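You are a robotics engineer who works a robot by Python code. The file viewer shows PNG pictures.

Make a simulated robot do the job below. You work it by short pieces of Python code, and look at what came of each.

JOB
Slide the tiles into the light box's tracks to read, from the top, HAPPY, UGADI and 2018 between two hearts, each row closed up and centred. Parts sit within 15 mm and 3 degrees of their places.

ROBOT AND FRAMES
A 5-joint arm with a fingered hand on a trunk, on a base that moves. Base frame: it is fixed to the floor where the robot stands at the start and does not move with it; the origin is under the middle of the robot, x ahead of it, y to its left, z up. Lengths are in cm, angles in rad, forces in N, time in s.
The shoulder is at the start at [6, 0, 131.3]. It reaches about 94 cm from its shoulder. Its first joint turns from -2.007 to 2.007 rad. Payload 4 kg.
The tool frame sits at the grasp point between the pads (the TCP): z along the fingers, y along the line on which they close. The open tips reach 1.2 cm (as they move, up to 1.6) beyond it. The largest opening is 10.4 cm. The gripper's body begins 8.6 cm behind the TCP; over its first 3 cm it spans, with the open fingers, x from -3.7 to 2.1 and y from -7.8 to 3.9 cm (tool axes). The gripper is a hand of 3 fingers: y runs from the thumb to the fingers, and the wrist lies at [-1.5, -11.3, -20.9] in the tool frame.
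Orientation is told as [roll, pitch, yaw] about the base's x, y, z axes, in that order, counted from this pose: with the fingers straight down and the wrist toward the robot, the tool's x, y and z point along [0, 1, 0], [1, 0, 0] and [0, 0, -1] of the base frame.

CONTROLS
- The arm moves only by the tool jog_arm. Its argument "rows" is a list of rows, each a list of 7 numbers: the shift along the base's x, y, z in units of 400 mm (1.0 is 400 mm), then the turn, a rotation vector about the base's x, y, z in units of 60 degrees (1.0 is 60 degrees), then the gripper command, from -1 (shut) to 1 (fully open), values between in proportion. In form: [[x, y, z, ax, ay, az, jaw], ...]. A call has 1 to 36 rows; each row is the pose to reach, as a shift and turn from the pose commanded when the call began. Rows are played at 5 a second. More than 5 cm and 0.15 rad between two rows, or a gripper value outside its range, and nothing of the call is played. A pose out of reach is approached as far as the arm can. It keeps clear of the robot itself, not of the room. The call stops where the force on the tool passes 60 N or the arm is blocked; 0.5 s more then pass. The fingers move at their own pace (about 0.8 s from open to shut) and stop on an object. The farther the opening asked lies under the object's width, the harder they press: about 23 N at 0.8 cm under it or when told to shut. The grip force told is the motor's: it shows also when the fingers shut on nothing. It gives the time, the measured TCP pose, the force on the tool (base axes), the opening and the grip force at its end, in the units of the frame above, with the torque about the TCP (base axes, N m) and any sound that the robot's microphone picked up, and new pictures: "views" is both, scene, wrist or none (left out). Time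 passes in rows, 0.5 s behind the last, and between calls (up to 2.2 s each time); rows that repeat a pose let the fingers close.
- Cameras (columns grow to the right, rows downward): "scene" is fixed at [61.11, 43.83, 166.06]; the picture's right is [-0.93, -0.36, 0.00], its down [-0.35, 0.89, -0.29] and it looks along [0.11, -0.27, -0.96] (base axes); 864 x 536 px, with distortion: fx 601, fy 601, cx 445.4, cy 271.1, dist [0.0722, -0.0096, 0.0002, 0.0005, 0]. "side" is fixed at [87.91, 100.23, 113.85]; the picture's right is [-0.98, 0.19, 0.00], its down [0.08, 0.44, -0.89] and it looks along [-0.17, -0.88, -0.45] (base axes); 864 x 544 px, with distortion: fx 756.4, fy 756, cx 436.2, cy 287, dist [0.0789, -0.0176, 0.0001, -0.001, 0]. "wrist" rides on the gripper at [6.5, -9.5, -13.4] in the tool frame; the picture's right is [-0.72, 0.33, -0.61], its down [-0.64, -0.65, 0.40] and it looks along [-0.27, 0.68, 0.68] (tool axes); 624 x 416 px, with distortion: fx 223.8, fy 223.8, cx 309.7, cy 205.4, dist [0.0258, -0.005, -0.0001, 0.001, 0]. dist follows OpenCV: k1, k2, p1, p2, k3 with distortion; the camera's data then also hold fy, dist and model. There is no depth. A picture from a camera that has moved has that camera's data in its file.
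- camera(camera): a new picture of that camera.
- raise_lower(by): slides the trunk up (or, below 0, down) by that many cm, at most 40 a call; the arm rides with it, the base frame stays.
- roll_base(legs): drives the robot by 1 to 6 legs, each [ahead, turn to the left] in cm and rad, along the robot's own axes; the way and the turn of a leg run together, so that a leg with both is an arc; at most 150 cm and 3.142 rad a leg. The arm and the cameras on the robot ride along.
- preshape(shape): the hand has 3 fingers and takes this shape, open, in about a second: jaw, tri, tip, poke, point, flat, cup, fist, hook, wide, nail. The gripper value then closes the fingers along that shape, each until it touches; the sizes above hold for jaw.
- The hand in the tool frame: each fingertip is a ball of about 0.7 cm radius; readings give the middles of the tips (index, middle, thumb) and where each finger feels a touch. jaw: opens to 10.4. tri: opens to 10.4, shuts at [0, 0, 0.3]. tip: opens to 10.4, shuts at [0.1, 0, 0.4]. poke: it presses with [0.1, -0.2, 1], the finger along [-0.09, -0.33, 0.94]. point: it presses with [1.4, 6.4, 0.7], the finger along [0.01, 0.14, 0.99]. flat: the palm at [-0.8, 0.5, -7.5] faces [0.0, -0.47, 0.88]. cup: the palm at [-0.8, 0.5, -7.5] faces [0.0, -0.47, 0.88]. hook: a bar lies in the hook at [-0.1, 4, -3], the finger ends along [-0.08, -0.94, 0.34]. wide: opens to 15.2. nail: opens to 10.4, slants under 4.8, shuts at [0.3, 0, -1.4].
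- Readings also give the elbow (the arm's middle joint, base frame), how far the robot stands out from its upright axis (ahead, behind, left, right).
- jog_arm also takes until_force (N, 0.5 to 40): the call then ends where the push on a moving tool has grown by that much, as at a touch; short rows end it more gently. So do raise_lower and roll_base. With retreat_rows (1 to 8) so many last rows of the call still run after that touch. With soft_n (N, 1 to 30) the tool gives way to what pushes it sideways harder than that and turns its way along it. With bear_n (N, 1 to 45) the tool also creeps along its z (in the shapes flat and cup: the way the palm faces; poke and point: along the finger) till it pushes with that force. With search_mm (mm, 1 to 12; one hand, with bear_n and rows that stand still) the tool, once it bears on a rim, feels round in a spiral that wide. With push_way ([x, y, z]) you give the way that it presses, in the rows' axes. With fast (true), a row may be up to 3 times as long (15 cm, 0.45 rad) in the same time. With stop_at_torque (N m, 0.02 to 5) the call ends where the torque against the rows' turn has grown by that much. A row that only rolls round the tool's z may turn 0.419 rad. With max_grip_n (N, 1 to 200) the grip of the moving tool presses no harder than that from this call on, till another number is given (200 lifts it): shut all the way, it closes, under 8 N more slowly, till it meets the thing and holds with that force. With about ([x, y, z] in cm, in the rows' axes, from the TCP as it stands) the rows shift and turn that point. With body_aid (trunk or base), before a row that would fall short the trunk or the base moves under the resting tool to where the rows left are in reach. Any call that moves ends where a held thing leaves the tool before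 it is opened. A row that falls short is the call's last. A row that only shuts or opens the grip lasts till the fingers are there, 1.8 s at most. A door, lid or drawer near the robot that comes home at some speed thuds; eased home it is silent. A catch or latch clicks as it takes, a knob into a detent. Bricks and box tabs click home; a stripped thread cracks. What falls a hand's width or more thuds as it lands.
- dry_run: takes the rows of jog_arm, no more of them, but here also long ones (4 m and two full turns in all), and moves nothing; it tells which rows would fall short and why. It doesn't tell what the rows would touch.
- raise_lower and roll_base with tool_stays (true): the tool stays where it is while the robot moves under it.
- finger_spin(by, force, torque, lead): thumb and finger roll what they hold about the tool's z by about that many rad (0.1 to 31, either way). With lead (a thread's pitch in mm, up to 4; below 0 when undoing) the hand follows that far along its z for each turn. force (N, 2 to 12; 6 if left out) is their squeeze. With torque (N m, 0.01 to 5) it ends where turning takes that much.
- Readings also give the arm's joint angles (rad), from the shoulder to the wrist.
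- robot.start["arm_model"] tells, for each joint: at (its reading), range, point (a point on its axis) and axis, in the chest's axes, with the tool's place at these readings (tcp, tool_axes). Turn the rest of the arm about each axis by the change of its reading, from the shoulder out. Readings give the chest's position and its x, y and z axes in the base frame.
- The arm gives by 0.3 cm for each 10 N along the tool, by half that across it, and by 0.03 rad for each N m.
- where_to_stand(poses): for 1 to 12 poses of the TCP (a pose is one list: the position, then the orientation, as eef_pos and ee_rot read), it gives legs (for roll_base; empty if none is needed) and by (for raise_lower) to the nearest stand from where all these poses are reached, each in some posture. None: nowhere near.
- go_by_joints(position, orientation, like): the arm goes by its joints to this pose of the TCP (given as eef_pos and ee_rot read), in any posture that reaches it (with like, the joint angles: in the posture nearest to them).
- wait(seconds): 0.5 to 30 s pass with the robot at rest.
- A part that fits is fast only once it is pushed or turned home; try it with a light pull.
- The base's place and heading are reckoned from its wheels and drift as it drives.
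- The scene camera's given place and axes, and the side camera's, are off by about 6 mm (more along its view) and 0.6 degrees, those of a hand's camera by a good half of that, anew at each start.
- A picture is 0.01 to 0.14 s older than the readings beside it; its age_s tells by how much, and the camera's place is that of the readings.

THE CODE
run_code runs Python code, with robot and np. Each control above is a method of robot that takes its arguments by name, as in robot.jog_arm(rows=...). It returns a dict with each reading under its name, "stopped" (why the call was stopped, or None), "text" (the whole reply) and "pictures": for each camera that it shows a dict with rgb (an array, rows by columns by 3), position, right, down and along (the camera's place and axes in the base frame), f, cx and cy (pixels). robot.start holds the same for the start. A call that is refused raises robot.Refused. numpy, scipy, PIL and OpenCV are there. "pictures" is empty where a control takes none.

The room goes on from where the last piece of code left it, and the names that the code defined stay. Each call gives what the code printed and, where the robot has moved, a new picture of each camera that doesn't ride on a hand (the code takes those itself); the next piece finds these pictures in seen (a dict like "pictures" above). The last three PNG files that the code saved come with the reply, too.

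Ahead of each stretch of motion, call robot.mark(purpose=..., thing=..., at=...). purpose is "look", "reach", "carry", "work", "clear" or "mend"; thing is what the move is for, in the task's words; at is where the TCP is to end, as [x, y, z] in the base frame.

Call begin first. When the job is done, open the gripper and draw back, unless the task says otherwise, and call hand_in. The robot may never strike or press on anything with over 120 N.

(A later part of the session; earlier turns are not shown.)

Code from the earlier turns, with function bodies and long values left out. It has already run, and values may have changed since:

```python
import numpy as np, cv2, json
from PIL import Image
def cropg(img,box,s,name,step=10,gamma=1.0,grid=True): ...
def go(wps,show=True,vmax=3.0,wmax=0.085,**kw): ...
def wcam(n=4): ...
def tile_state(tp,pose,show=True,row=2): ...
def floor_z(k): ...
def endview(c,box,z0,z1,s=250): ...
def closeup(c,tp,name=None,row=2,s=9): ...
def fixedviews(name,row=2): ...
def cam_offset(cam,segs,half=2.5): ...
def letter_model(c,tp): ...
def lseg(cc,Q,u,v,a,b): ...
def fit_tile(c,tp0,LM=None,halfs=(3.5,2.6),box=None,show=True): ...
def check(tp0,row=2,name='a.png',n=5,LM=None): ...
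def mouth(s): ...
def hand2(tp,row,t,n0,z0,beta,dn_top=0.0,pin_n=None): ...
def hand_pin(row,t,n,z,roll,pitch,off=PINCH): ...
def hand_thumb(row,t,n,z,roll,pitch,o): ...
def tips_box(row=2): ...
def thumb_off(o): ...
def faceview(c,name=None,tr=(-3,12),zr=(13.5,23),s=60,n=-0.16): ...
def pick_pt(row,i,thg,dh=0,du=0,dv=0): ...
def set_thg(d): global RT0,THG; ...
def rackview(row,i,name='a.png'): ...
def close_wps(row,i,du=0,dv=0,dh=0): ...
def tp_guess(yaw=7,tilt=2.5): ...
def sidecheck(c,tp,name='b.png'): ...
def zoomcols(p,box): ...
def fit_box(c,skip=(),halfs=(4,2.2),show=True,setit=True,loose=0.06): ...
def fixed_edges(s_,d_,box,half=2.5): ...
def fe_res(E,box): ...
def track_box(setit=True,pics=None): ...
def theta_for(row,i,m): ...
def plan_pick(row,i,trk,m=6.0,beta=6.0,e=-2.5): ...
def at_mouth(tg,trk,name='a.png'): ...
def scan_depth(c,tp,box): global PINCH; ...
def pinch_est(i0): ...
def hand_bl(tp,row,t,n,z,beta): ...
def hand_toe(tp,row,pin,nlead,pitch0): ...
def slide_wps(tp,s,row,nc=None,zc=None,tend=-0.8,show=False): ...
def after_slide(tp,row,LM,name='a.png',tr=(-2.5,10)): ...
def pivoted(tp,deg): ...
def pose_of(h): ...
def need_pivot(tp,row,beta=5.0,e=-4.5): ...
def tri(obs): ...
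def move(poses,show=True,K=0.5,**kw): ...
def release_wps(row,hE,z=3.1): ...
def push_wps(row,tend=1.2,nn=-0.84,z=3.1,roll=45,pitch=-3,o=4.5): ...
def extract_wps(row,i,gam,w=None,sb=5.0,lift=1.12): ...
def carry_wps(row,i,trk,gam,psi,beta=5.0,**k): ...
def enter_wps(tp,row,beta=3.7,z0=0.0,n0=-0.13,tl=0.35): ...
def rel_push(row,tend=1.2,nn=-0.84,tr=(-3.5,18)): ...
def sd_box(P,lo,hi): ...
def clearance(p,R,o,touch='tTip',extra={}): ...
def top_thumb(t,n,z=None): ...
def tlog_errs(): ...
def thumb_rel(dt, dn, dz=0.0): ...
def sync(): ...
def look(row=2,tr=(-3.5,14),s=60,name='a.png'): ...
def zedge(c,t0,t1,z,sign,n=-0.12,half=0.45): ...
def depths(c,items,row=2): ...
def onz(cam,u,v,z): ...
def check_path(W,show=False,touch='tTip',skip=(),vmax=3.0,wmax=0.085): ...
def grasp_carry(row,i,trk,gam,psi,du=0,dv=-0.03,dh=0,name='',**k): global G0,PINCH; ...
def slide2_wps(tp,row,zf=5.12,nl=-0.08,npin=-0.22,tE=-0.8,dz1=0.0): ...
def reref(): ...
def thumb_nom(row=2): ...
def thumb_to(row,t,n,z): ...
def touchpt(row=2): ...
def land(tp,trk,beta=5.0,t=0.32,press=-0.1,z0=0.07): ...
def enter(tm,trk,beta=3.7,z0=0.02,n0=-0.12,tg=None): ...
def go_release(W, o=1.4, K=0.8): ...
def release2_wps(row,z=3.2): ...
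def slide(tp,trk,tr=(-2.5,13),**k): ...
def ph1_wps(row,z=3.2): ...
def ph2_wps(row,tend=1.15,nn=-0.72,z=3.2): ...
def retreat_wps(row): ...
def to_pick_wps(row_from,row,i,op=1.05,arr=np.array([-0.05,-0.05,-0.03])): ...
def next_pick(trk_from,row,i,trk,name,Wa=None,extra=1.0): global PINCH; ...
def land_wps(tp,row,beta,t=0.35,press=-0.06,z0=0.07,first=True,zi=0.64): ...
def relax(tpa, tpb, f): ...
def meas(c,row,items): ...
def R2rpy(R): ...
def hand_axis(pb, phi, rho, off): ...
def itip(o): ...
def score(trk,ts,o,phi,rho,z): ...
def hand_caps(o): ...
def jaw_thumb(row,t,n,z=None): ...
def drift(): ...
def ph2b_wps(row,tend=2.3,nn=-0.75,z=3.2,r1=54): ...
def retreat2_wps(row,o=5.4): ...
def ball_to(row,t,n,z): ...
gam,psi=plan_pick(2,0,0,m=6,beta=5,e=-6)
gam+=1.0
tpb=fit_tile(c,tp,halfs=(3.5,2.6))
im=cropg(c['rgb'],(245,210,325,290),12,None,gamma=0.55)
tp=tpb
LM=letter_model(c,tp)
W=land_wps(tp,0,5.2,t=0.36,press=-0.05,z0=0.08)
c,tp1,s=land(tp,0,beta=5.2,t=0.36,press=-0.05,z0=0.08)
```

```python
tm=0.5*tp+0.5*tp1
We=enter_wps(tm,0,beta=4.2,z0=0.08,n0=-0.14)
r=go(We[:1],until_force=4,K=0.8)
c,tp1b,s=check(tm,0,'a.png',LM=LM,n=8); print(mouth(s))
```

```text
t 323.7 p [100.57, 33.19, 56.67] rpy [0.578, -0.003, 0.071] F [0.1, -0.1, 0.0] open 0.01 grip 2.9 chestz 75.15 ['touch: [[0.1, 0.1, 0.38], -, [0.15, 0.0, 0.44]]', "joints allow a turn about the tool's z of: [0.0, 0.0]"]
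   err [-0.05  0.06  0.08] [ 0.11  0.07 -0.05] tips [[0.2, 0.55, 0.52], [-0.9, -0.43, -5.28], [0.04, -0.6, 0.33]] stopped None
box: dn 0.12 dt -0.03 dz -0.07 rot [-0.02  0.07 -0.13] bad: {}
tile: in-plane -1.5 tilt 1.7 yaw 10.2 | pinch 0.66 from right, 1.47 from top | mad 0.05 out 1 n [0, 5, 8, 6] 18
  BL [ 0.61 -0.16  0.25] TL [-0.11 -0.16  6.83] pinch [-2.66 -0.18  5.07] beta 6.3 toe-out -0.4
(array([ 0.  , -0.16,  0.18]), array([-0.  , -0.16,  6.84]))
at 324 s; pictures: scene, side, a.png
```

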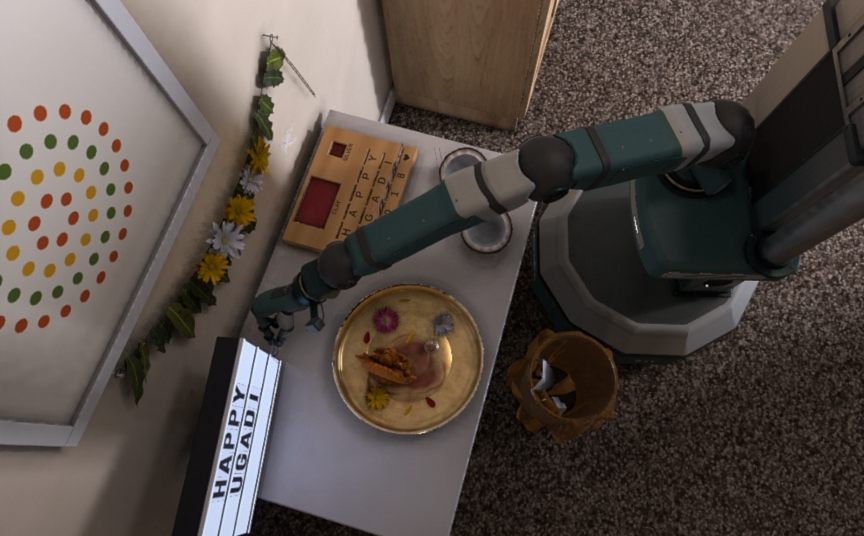

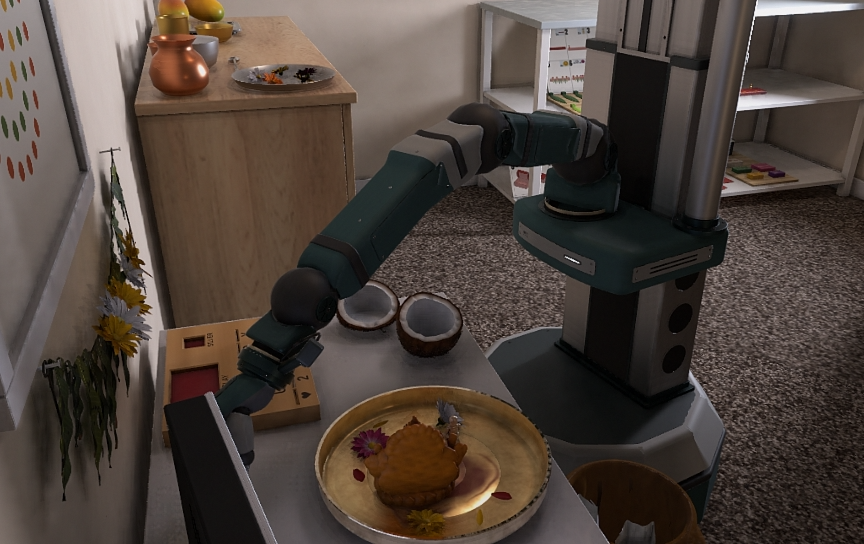

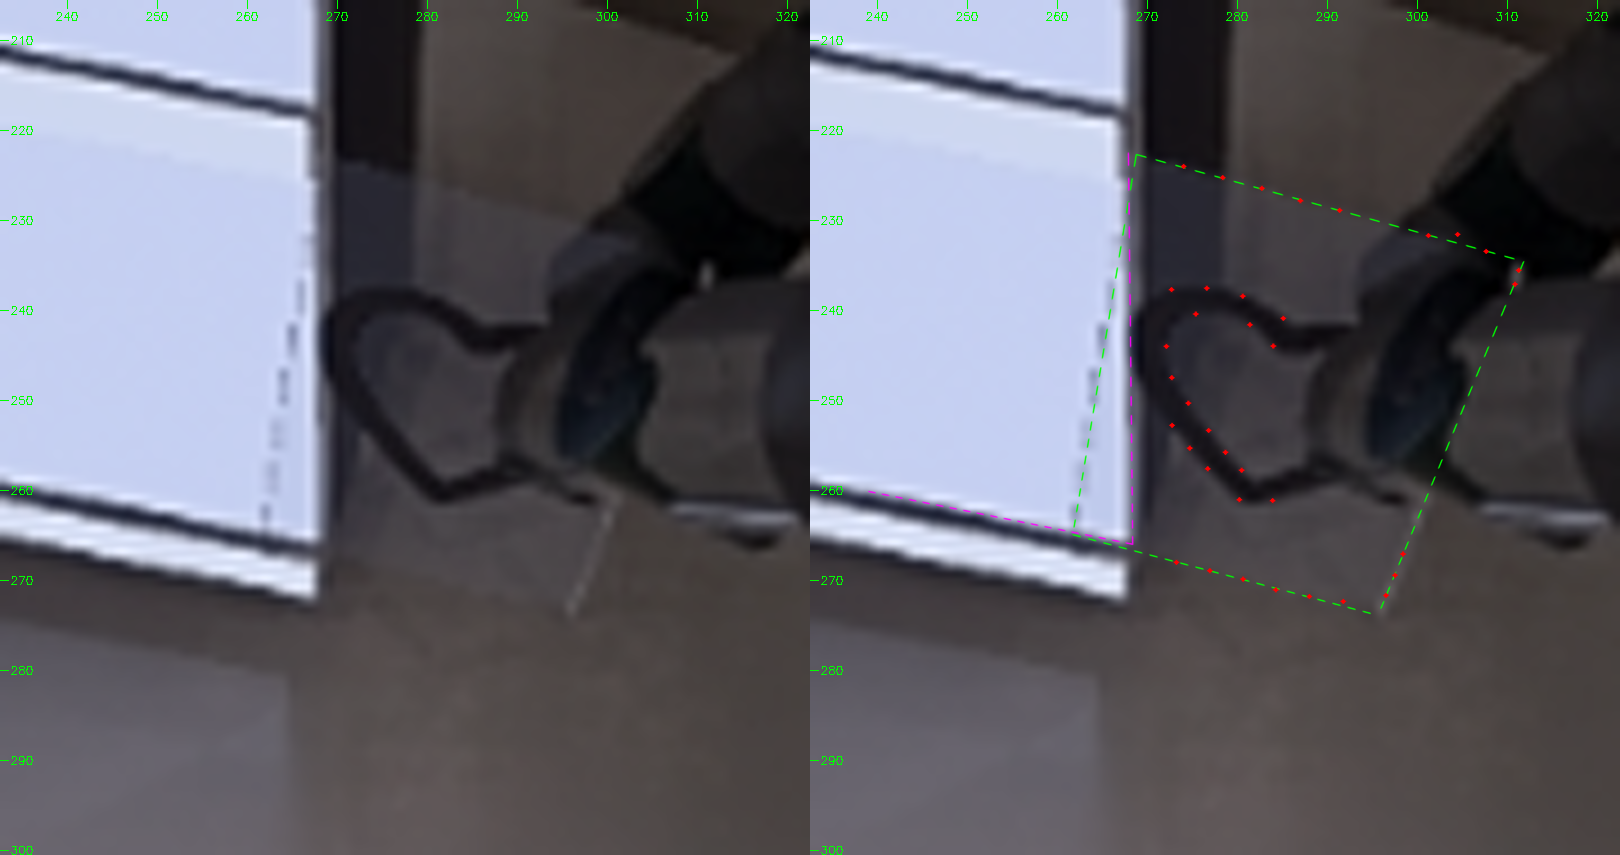

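```python
tm=0.35*tp+0.3*tp1+0.35*tp1b; print(np.degrees(tm[3:]))
We=enter_wps(tm,0,beta=4.2,z0=0.13,n0=-0.16,tl=0.4)
r=go(We[1:],until_force=4,K=0.8)
c,tp2,s=check(tm,0,'a.png',LM=LM,n=8); print(mouth(s)); faceview(c,'b.png',tr=(-4,6),zr=(floor_z(0)-1,floor_z(0)+7.7),s=90,n=-0.12);
```

```text
[-2.75  1.81 10.16]
t 324.4 p [100.42, 33.66, 56.63] rpy [0.568, -0.009, 0.086] F [-0.1, -2.0, 2.5] open 0.01 grip 3.0 chestz 75.15 ['touch: [[0.12, 0.13, 0.44], -, [0.15, -0.08, 0.41]]', "joints allow a turn about the tool's z of: [0.0, 0.0]"]
   err [-0.07 -0.01 -0.08] [ 0.16 -0.16 -0.01] tips [[0.2, 0.55, 0.52], [-0.9, -0.43, -5.28], [0.04, -0.6, 0.33]] stopped None
box: dn 0.09 dt -0.05 dz -0.16 rot [-0.05  0.05 -0.13] bad: {'back': -0.43}
tile: in-plane -4.7 tilt 1.6 yaw 9.8 | pinch 0.72 from right, 1.55 from top | mad 0.05 out 0 n [0, 5, 6, 5] 12
  BL [ 0.71 -0.16  0.2 ] TL [ 0.43 -0.18  6.81] pinch [-2.17 -0.18  5.15] beta 2.4 toe-out -0.0
(array([ 0.  , -0.16,  0.17]), array([-0.  , -0.18,  6.79]))
at 324 s; pictures: scene, side, a.png, b.png
```

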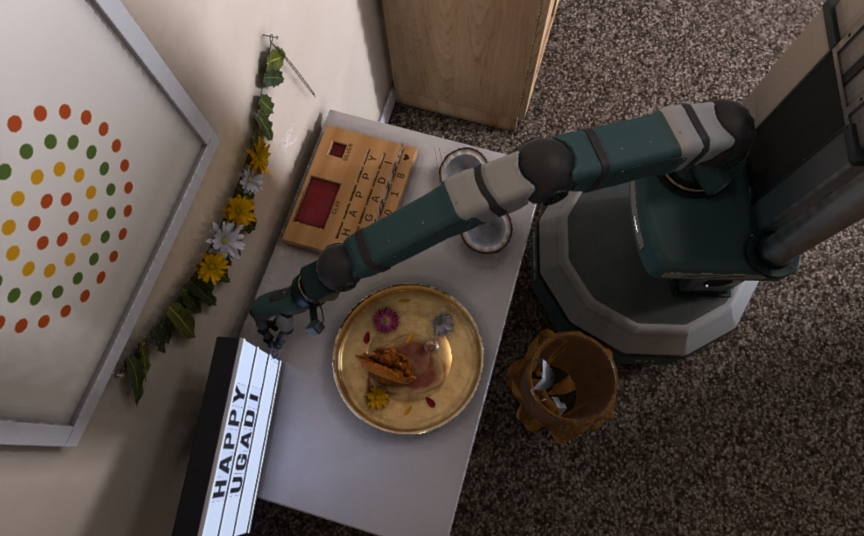

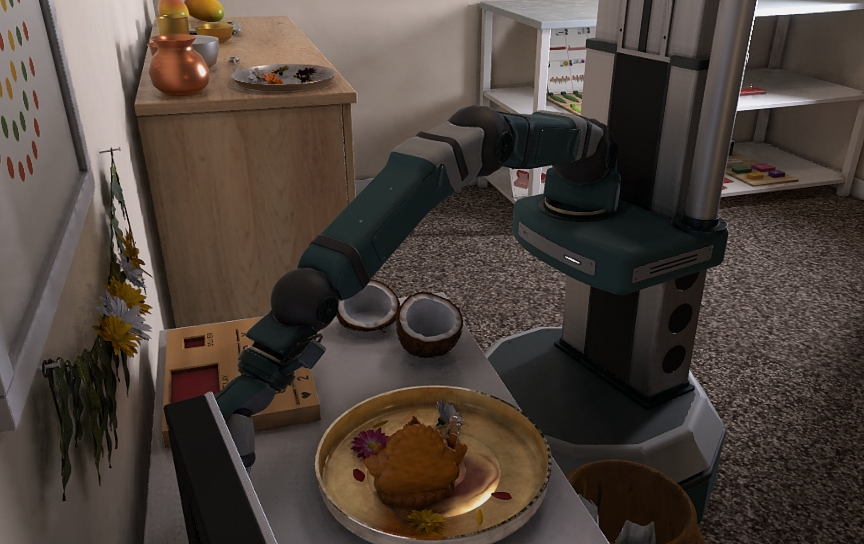

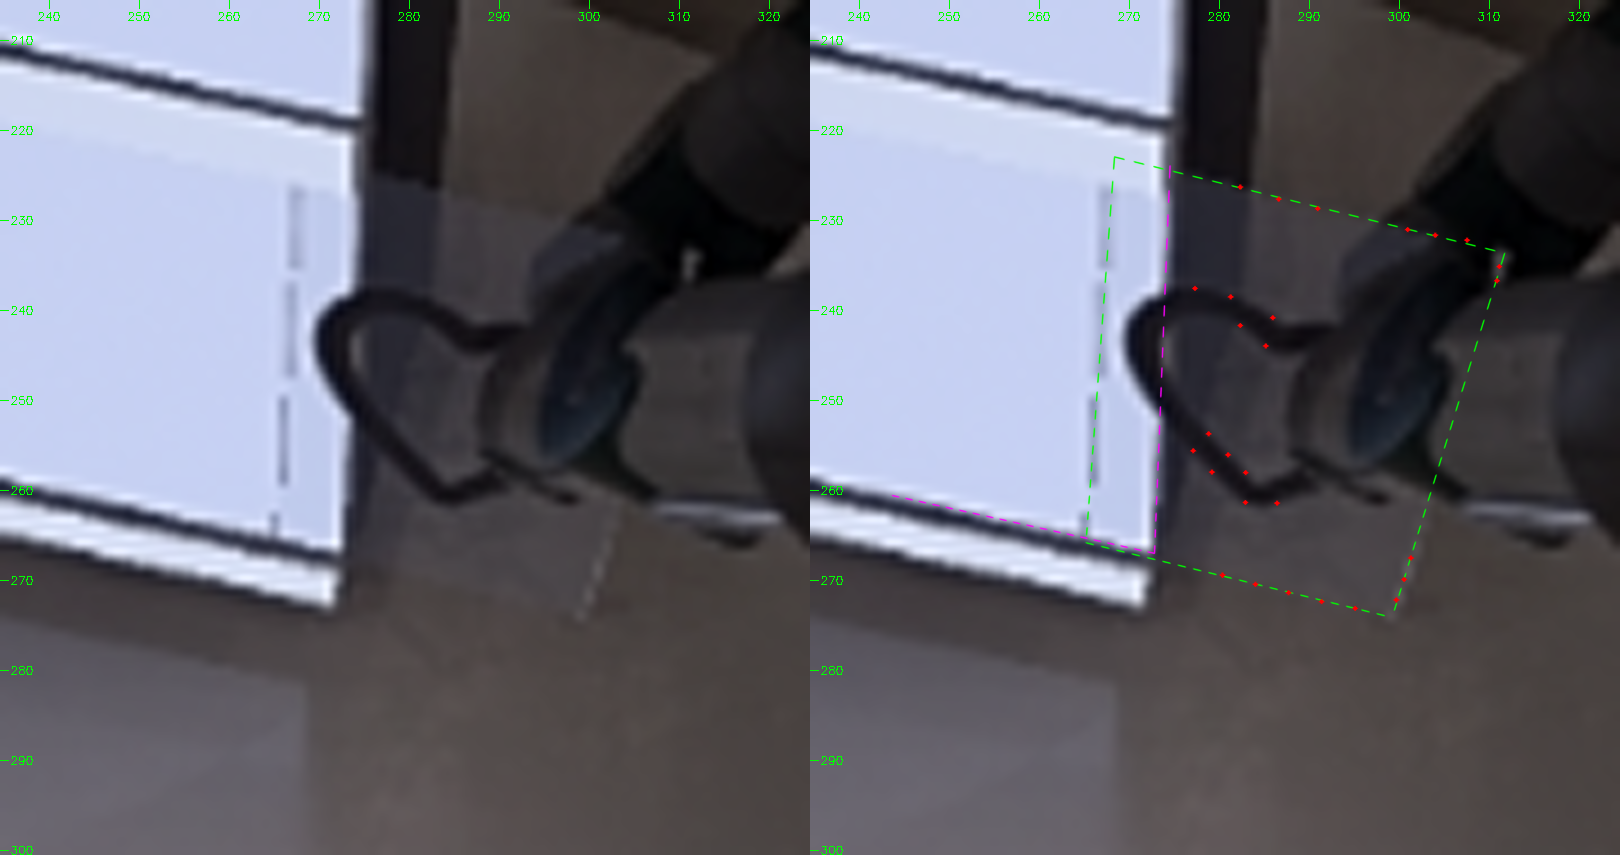

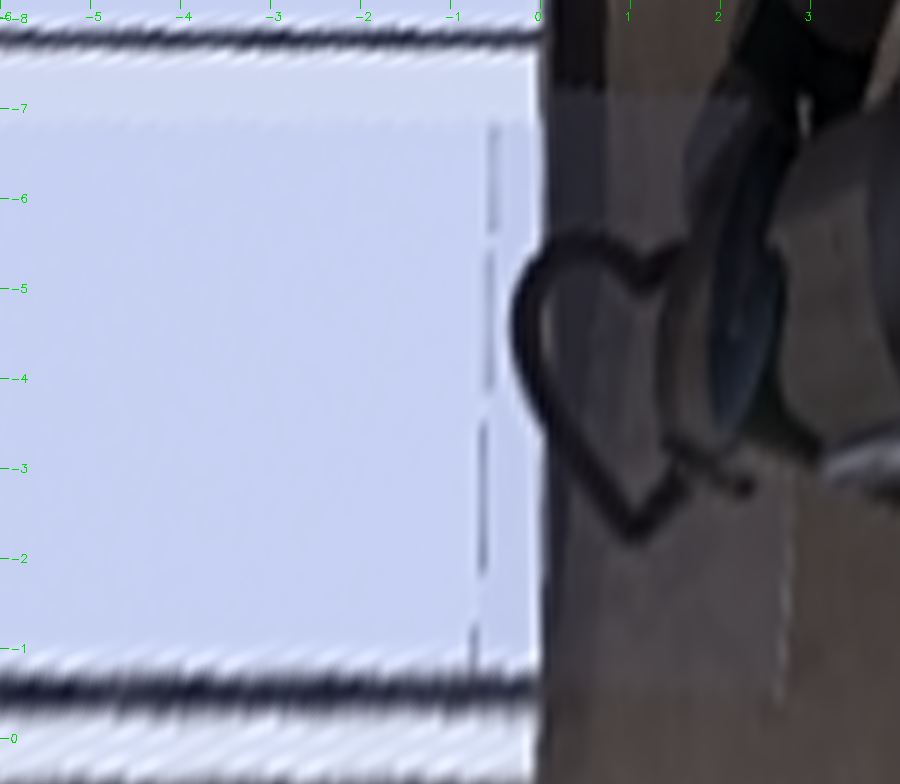

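```python
out=slide(relax(tp,tp2,0.6),0,nl=-0.16,npin=-0.23,zf=5.33,tE=-0.85,dz1=0.12)
```

```text
BL [ 1.44 -0.16  0.49] TL [ 0.78 -0.16  7.08] pinch [-1.72 -0.27  5.27] beta 5.7 toe-out -2.4
  BL [ 2.28 -0.16  0.48] TL [ 1.66 -0.16  7.07] pinch [-0.85 -0.23  5.28] beta 5.3 toe-out -1.5
t 325.7 p [100.0, 34.84, 56.75] rpy [0.601, 0.004, 0.069] F [0.7, 0.7, 1.0] open 0.01 grip 3.0 chestz 75.14 ['touch: [[0.13, 0.08, 0.38], -, [0.06, 0.01, 0.37]]', "joints allow a turn about the tool's z of: [0.0, 0.0]"]
   err [ 0.   -0.09 -0.  ] [-0.35  0.08  0.11] tips [[0.2, 0.55, 0.52], [-0.9, -0.43, -5.28], [0.04, -0.6, 0.33]] stopped None
box: dn 0.08 dt -0.03 dz -0.13 rot [-0.07  0.05 -0.09] bad: {'back': -0.47}
tile: in-plane -3.5 tilt 1.6 yaw 10.0 | pinch 0.70 from right, 1.50 from top | mad 0.05 out 1 n [0, 5, 3, 1] 19
  BL [ 2.22 -0.21  0.41] TL [ 1.57 -0.2   7.  ] pinch [-0.95 -0.24  5.24] beta 5.6 toe-out -0.8
(array([ 0.  , -0.24,  0.19]), array([ 0.  , -0.22,  6.85]))
at 326 s; pictures: scene, side, a.png
```

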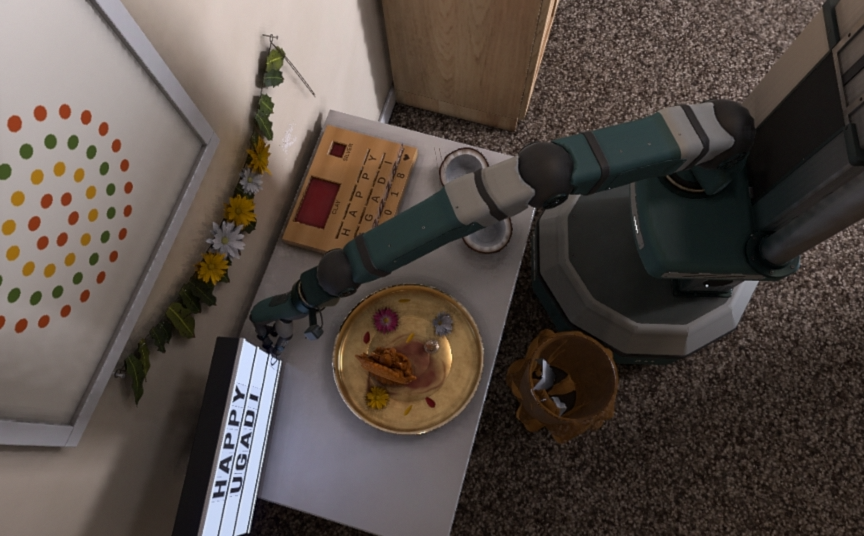

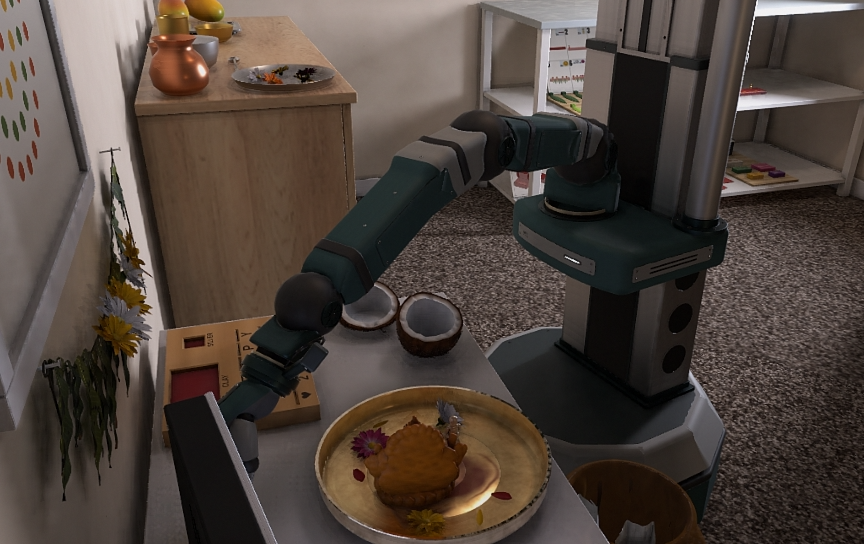

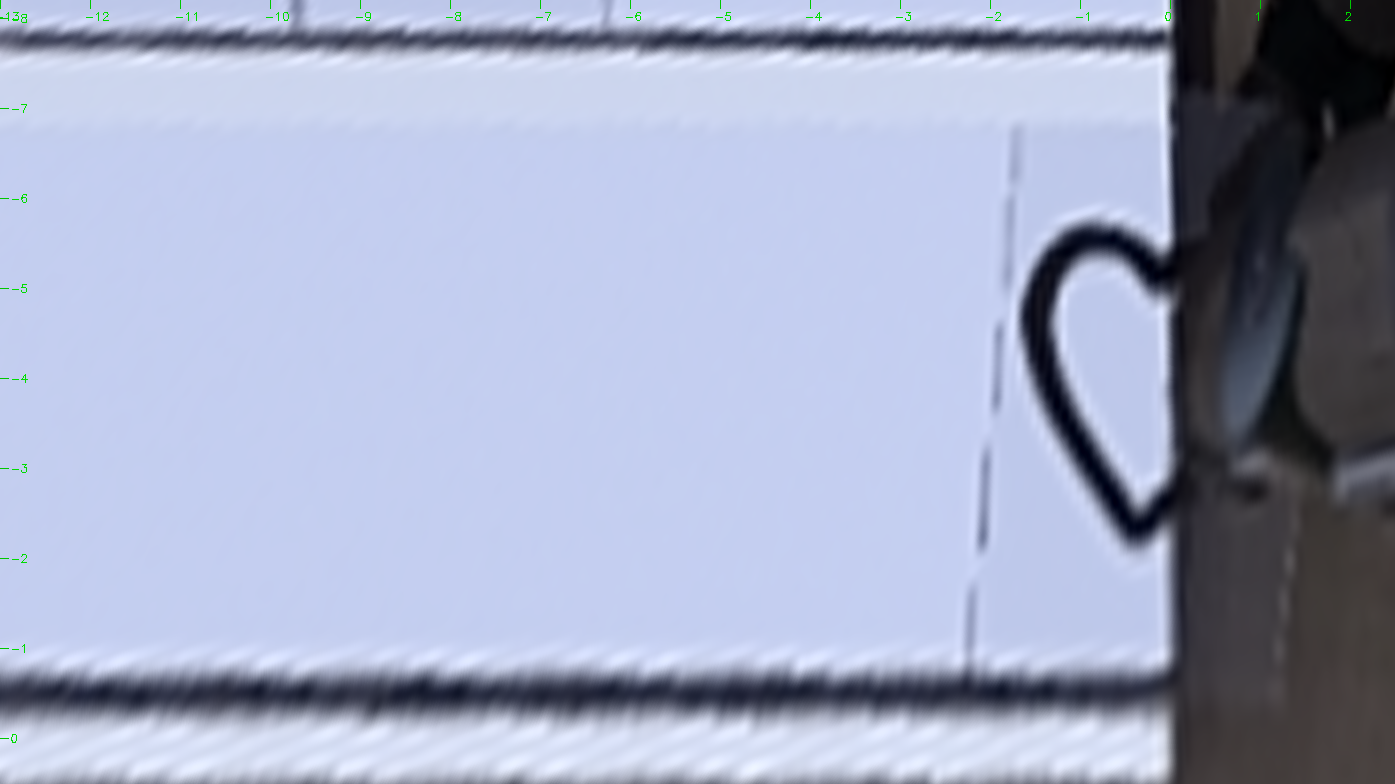

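```python
W=release2_wps(0); check_path(W)
robot.mark(purpose='clear',thing='first heart tile',at=list(map(float,W[-1][0])))
r=go_release(W); c=look(0,tr=(-4,12),s=65)
```

```text
least clearances [(('iTip', 'body'), (1.01, 0)), (('tTip', 'rail1'), (1.55, 0)), (('iMid', 'body'), (1.83, 0)), (('iTip', 'rail1'), (1.83, 0)), (('tTip', 'body'), (1.93, 0))]
t 328.3 p [103.59, 33.02, 54.87] rpy [0.785, -0.053, -0.059] F [-0.8, 0.1, 0.0] open 4.32 grip 0.1 chestz 75.14 ["joints allow a turn about the tool's z of: [0.0, 0.0]"]
   err [-0.09  0.02 -0.  ] rows 7 time 2.6 None
box: dn 0.08 dt -0.01 dz -0.10 rot [-0.02  0.1  -0.2 ] bad: {}
[[-4.56  5.52  3.35]
 [-7.59  0.88  6.14]
 [-2.81 -0.07  3.15]]
at 328 s; pictures: scene, side, a.png
```

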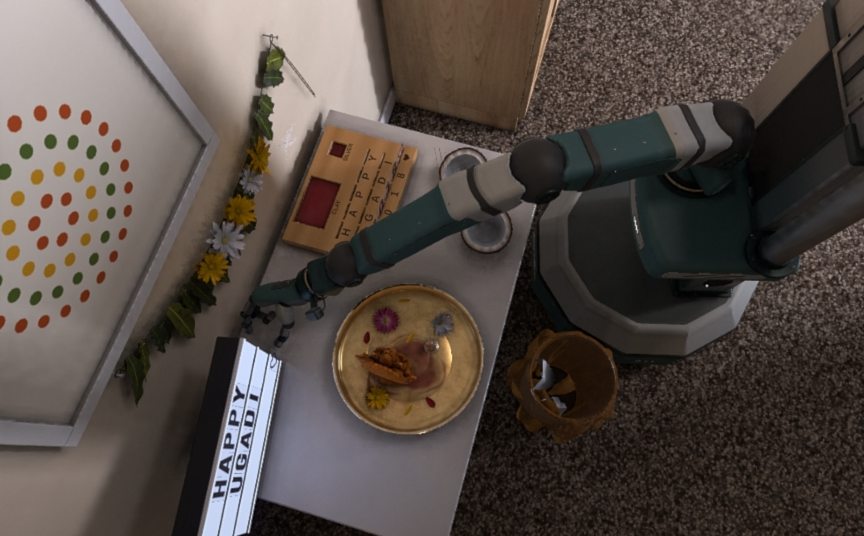

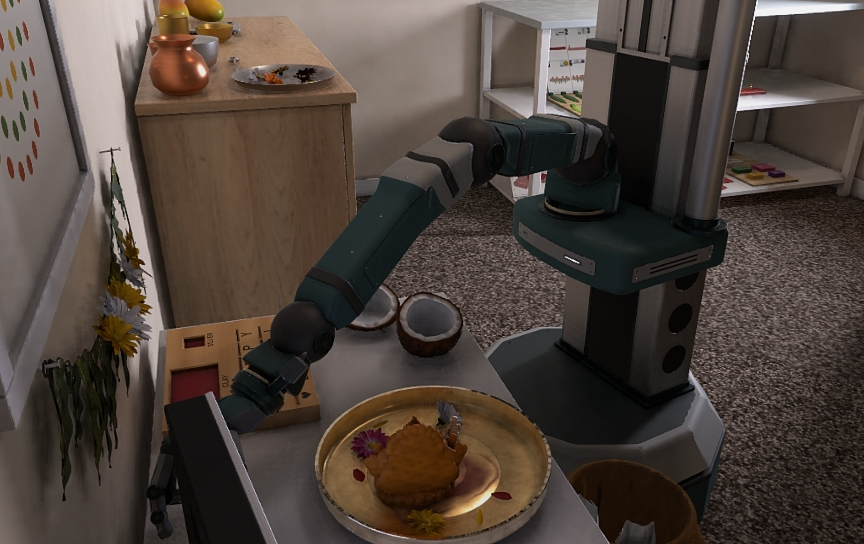

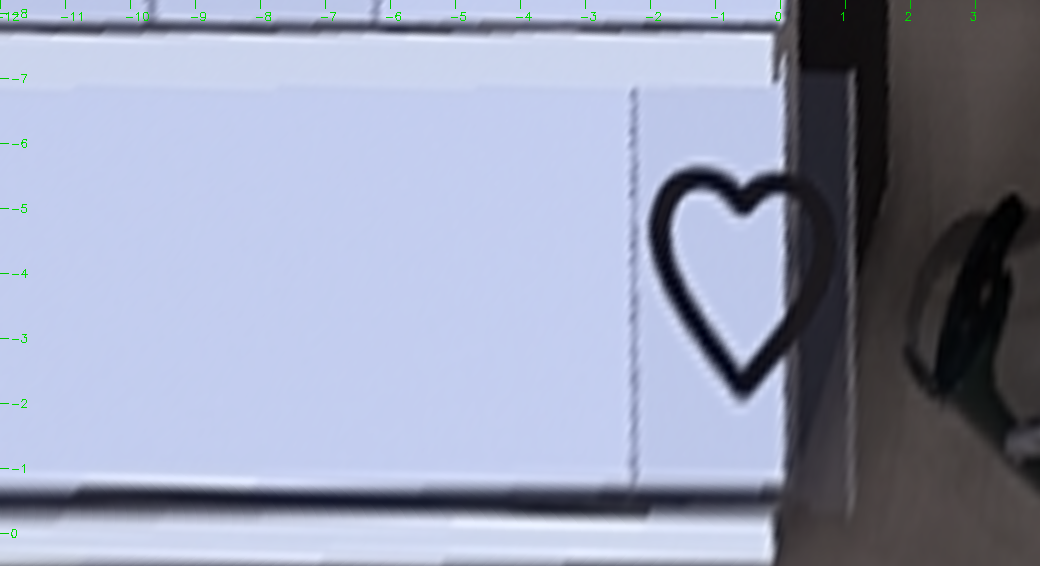

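```python
print(thumb_nom(0))
def push_all(row,te,tend=2.3,nn=-0.80,z=3.2,r1=54,b=-0.05):
    return [(*hand_thumb(row,te-0.65,-0.08+b,z,45,-3,4.5),1),(*hand_thumb(row,-1.0,-0.33+b,z,45,-3,4.5),1),(*hand_thumb(row,-0.55,-0.63+b,z,45,-3,4.5),1),(*hand_thumb(row,0.0,nn-0.03,z,46,-3,4.5),1),(*hand_thumb(row,tend,nn,z,r1,-3,4.5),4)]
W=push_all(0,-1.1); check_path(W)
robot.mark(purpose='work',thing='first heart tile',at=list(map(float,W[-1][0])))
r=go(W,until_force=5,K=0.8); c=look(0,tr=(-4,12),s=65); print(touchpt(0),thumb_nom(0))
```

```text
[-2.8  -0.17  3.17]
least clearances [(('iTip', 'body'), (0.42, 6)), (('tTip', 'body'), (0.88, 7)), (('iMid', 'body'), (0.9, 7)), (('wrist', 'idol'), (1.11, 7)), (('mTip', 'body'), (1.22, 7))]
t 331.0 p [101.71, 37.58, 54.76] rpy [0.946, -0.053, -0.076] F [-0.6, -0.2, -0.5] open 4.41 grip 0.1 chestz 75.14 ["joints allow a turn about the tool's z of: [0.0, 0.0]"]
   err [ 0.04 -0.07 -0.05] [ 0.24 -0.07 -0.05] tips [[0.0, 2.89, 0.47], [-0.96, -0.42, -4.69], [0.03, -2.97, 0.33]] stopped None
box: dn 0.20 dt -0.09 dz -0.05 rot [0.01 0.03 0.12] bad: {'back': -0.6}
[[ 0.43  4.75  3.29]
 [-2.9  -0.06  5.35]
 [ 2.3  -0.8   3.08]]
None [ 2.31 -0.9   3.09]
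at 331 s; pictures: scene, side, a.png
```

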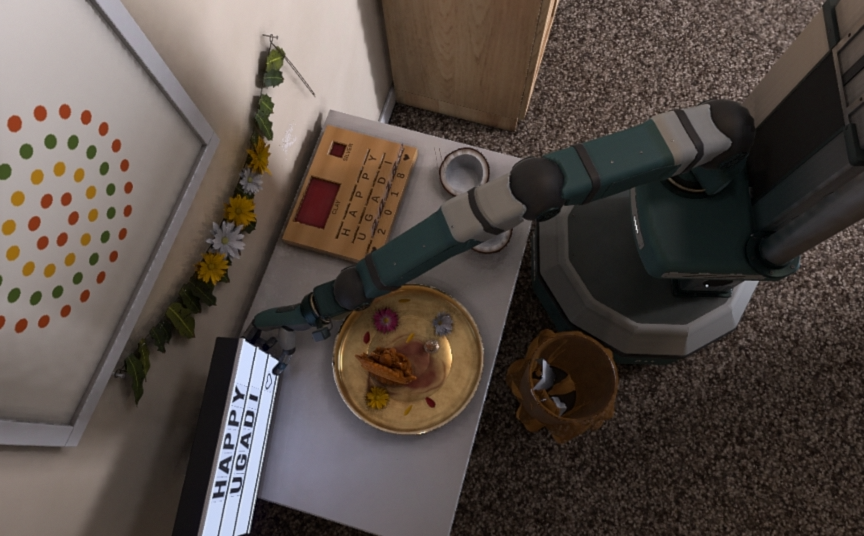

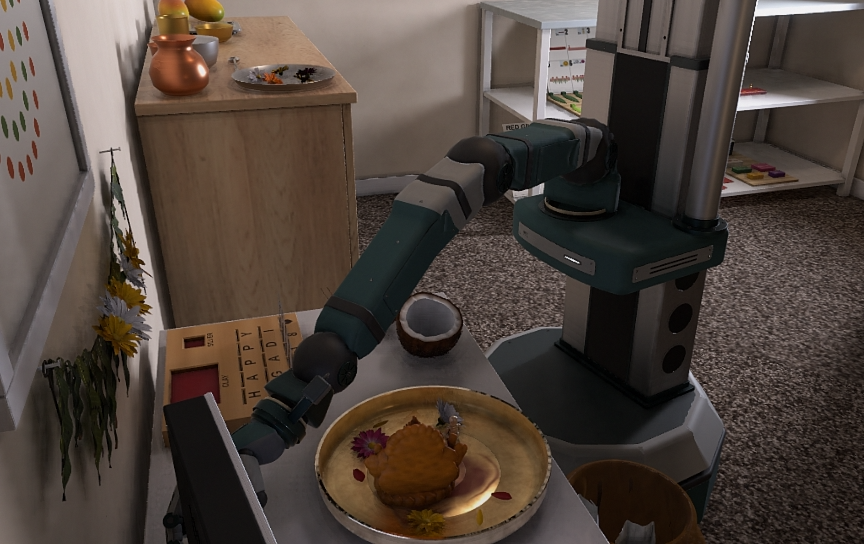

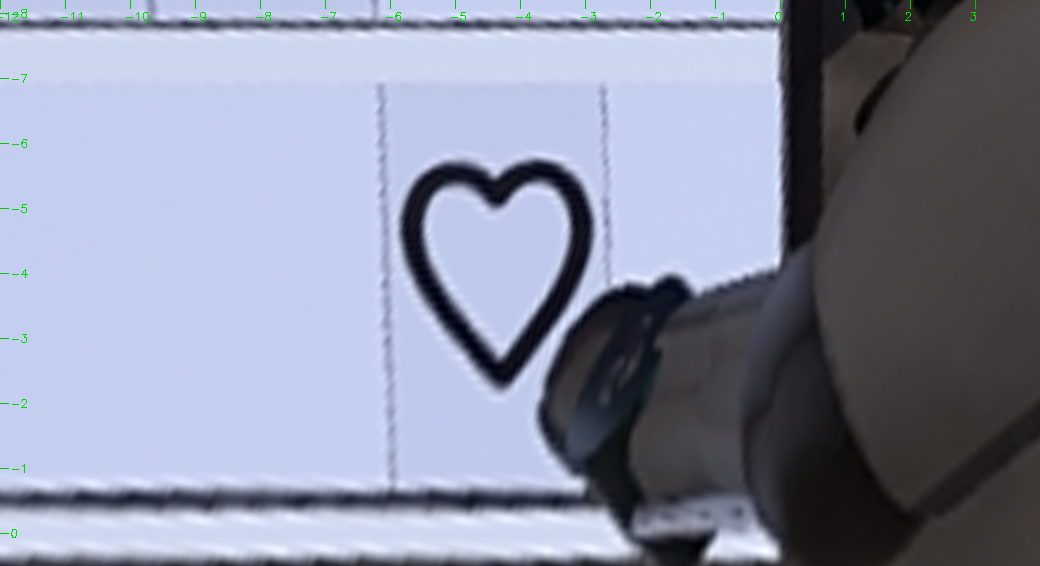

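```python
sync(); Wa=retreat2_wps(0,o=5.2); check_path(Wa)
gam,psi=next_pick(0,2,1,0,'tile 2',Wa=Wa,extra=2.5)
```

```text
least clearances [(('iTip', 'body'), (0.66, 0)), (('wrist', 'idol'), (0.95, 0)), (('iMid', 'body'), (1.12, 0)), (('mTip', 'body'), (1.22, 0)), (('mMid', 'body'), (1.22, 0))]
theta 21.6 gamma 6.9
least clearances [(('iTip', 'rack'), (-2.45, 21)), (('tTip', 'rack'), (-1.84, 20)), (('iMid', 'rack'), (-1.31, 21)), (('tMid', 'rack'), (-0.74, 21)), (('mTip', 'rack'), (0.23, 21))]
t 335.8 p [92.42, 4.54, 57.43] rpy [0.374, -0.001, -0.033] F [0.1, -0.7, -0.3] open 1.08 grip 0.1 chestz 75.14 ["joints allow a turn about the tool's z of: [0.0, 0.0]"]
   err [-0.02  0.09  0.1 ] [-0.12 -0.05  0.08] tips [[0.13, 1.26, 0.36], [-0.96, -0.42, -4.69], [0.01, -1.32, 0.22]] stopped None
pinch in rack [-5.53  1.35  3.68] slot ('2', -6.465, 1.31) misalign 6.1
box moved: n 1.297 t 1.748 yaw 2.45 {}
at 336 s; pictures: scene, side, a.png
```

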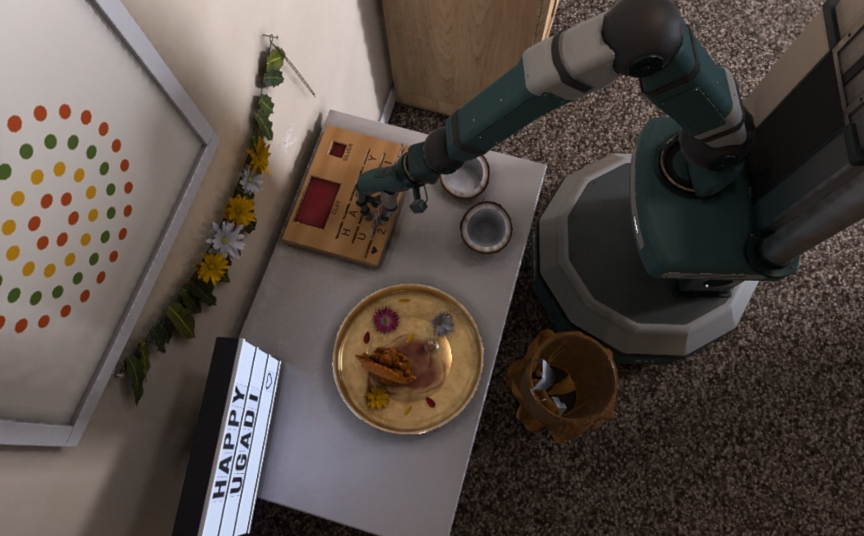

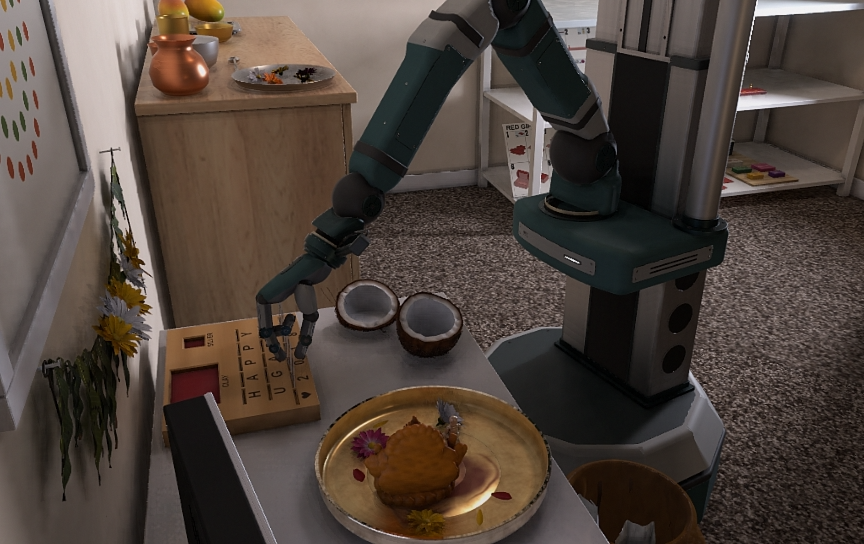

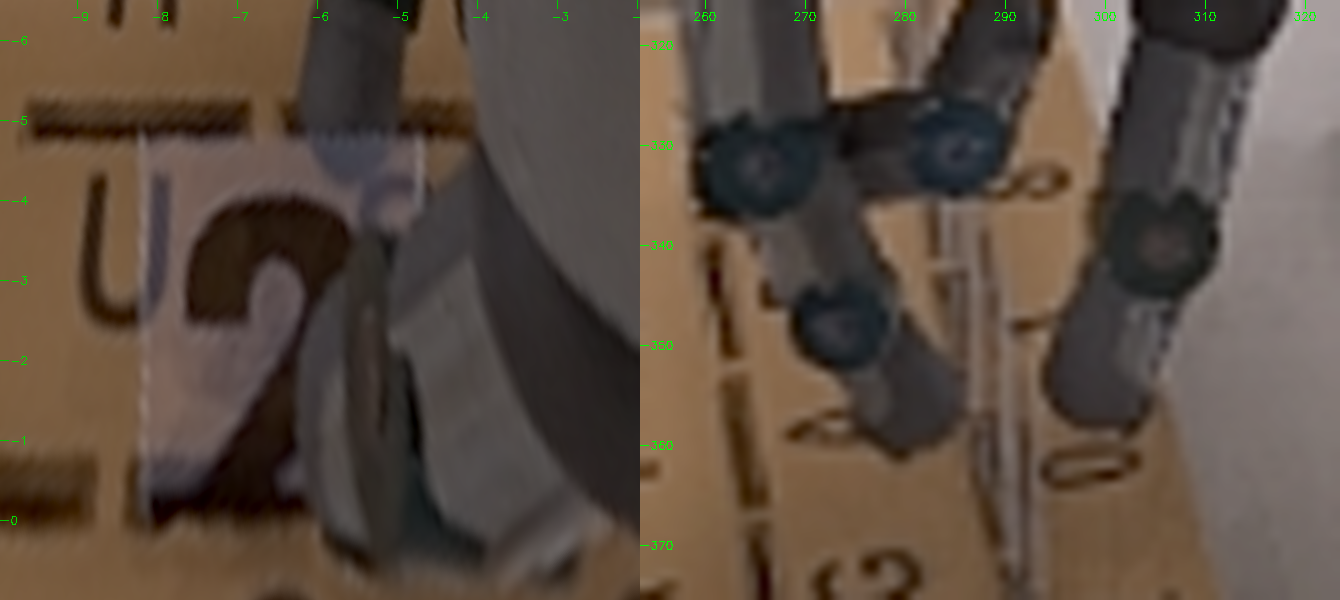

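```python
c,tp,tg=grasp_carry(2,1,0,gam,psi,dv=0.03,dh=0.0,name='tile 2',sb=5.8)
c=wcam(12); fit_box(c); tp=fit_tile(c,tp,halfs=(3.5,2.6)); s=tile_state(tp,c['pose'],row=0); LM=letter_model(c,tp)
```

```text
t 337.2 p [92.44, 4.32, 57.3] rpy [0.374, -0.001, -0.034] F [-0.8, 0.2, 0.6] open 0.0 grip 3.1 chestz 75.14 ['mean force: [0.01, 0.06, -0.09]', 'touch: [[0.07, 0.02, 0.38], -, [0.13, -0.13, 0.25]]', "joints allow a turn about the tool's z of: [0.0, 0.0]"]
   err [ 0.03 -0.04 -0.02] [-0.12 -0.05  0.02] tips [[0.11, 0.53, 0.39], [-0.91, -0.37, -5.2], [-0.04, -0.69, 0.35]] stopped None
pinch in rack [-5.35  1.37  3.53] slot ('2', -6.465, 1.31) misalign 6.1
PINCH [ 0.09 -0.05  0.34]
extract: w 2.71 sideways -1.32
least clearances [(('iTip', 'rack'), (-2.17, 0)), (('tTip', 'rack'), (-2.14, 0)), (('iMid', 'rack'), (-1.03, 0)), (('tMid', 'rack'), (-0.48, 0)), (('mTip', 'rack'), (0.51, 0))]
t 341.7 p [100.16, 31.75, 56.95] rpy [0.632, -0.021, 0.032] F [0.9, -0.1, 0.0] open 0.0 grip 2.5 chestz 75.14 ['touch: [[0.06, -0.14, 0.41], -, [0.1, -0.13, 0.35]]', "joints allow a turn about the tool's z of: [0.0, 0.0]"]
   err [0.07 0.03 0.17] [ 0.    0.05 -0.03] tips [[0.15, 0.37, 0.33], [-0.9, -0.37, -5.31], [0.06, -0.8, 0.32]] stopped None
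PINCH [ 0.1  -0.1   0.35]
box: dn 0.17 dt -0.06 dz -0.05 rot [-0.01  0.03 -0.12] bad: {}
tile: in-plane -8.7 tilt 1.7 yaw 7.7 | pinch 0.71 from right, 1.69 from top | mad 0.13 out 1 n [9, 5, 8, 8] 0
  BL [-0.88 -0.76  0.75] TL [-1.52 -0.99  7.34] pinch [-4.01 -1.18  5.39] beta 5.5 toe-out -5.2
beta 3.5 toe-out -3.8 [33.85  0.17]
beta 5 toe-out -5.0 [35.35  0.37]
box: dn 0.17 dt -0.06 dz -0.05 rot [-0.01  0.03 -0.12] bad: {}
tile: in-plane -8.7 tilt 1.7 yaw 7.7 | pinch 0.71 from right, 1.69 from top | mad 0.13 out 1 n [9, 5, 8, 8] 0
  BL [-0.88 -0.76  0.75] TL [-1.52 -1.    7.34] pinch [-4.01 -1.17  5.39] beta 5.5 toe-out -5.1
at 342 s; pictures: scene, side, b.png, a.png
```

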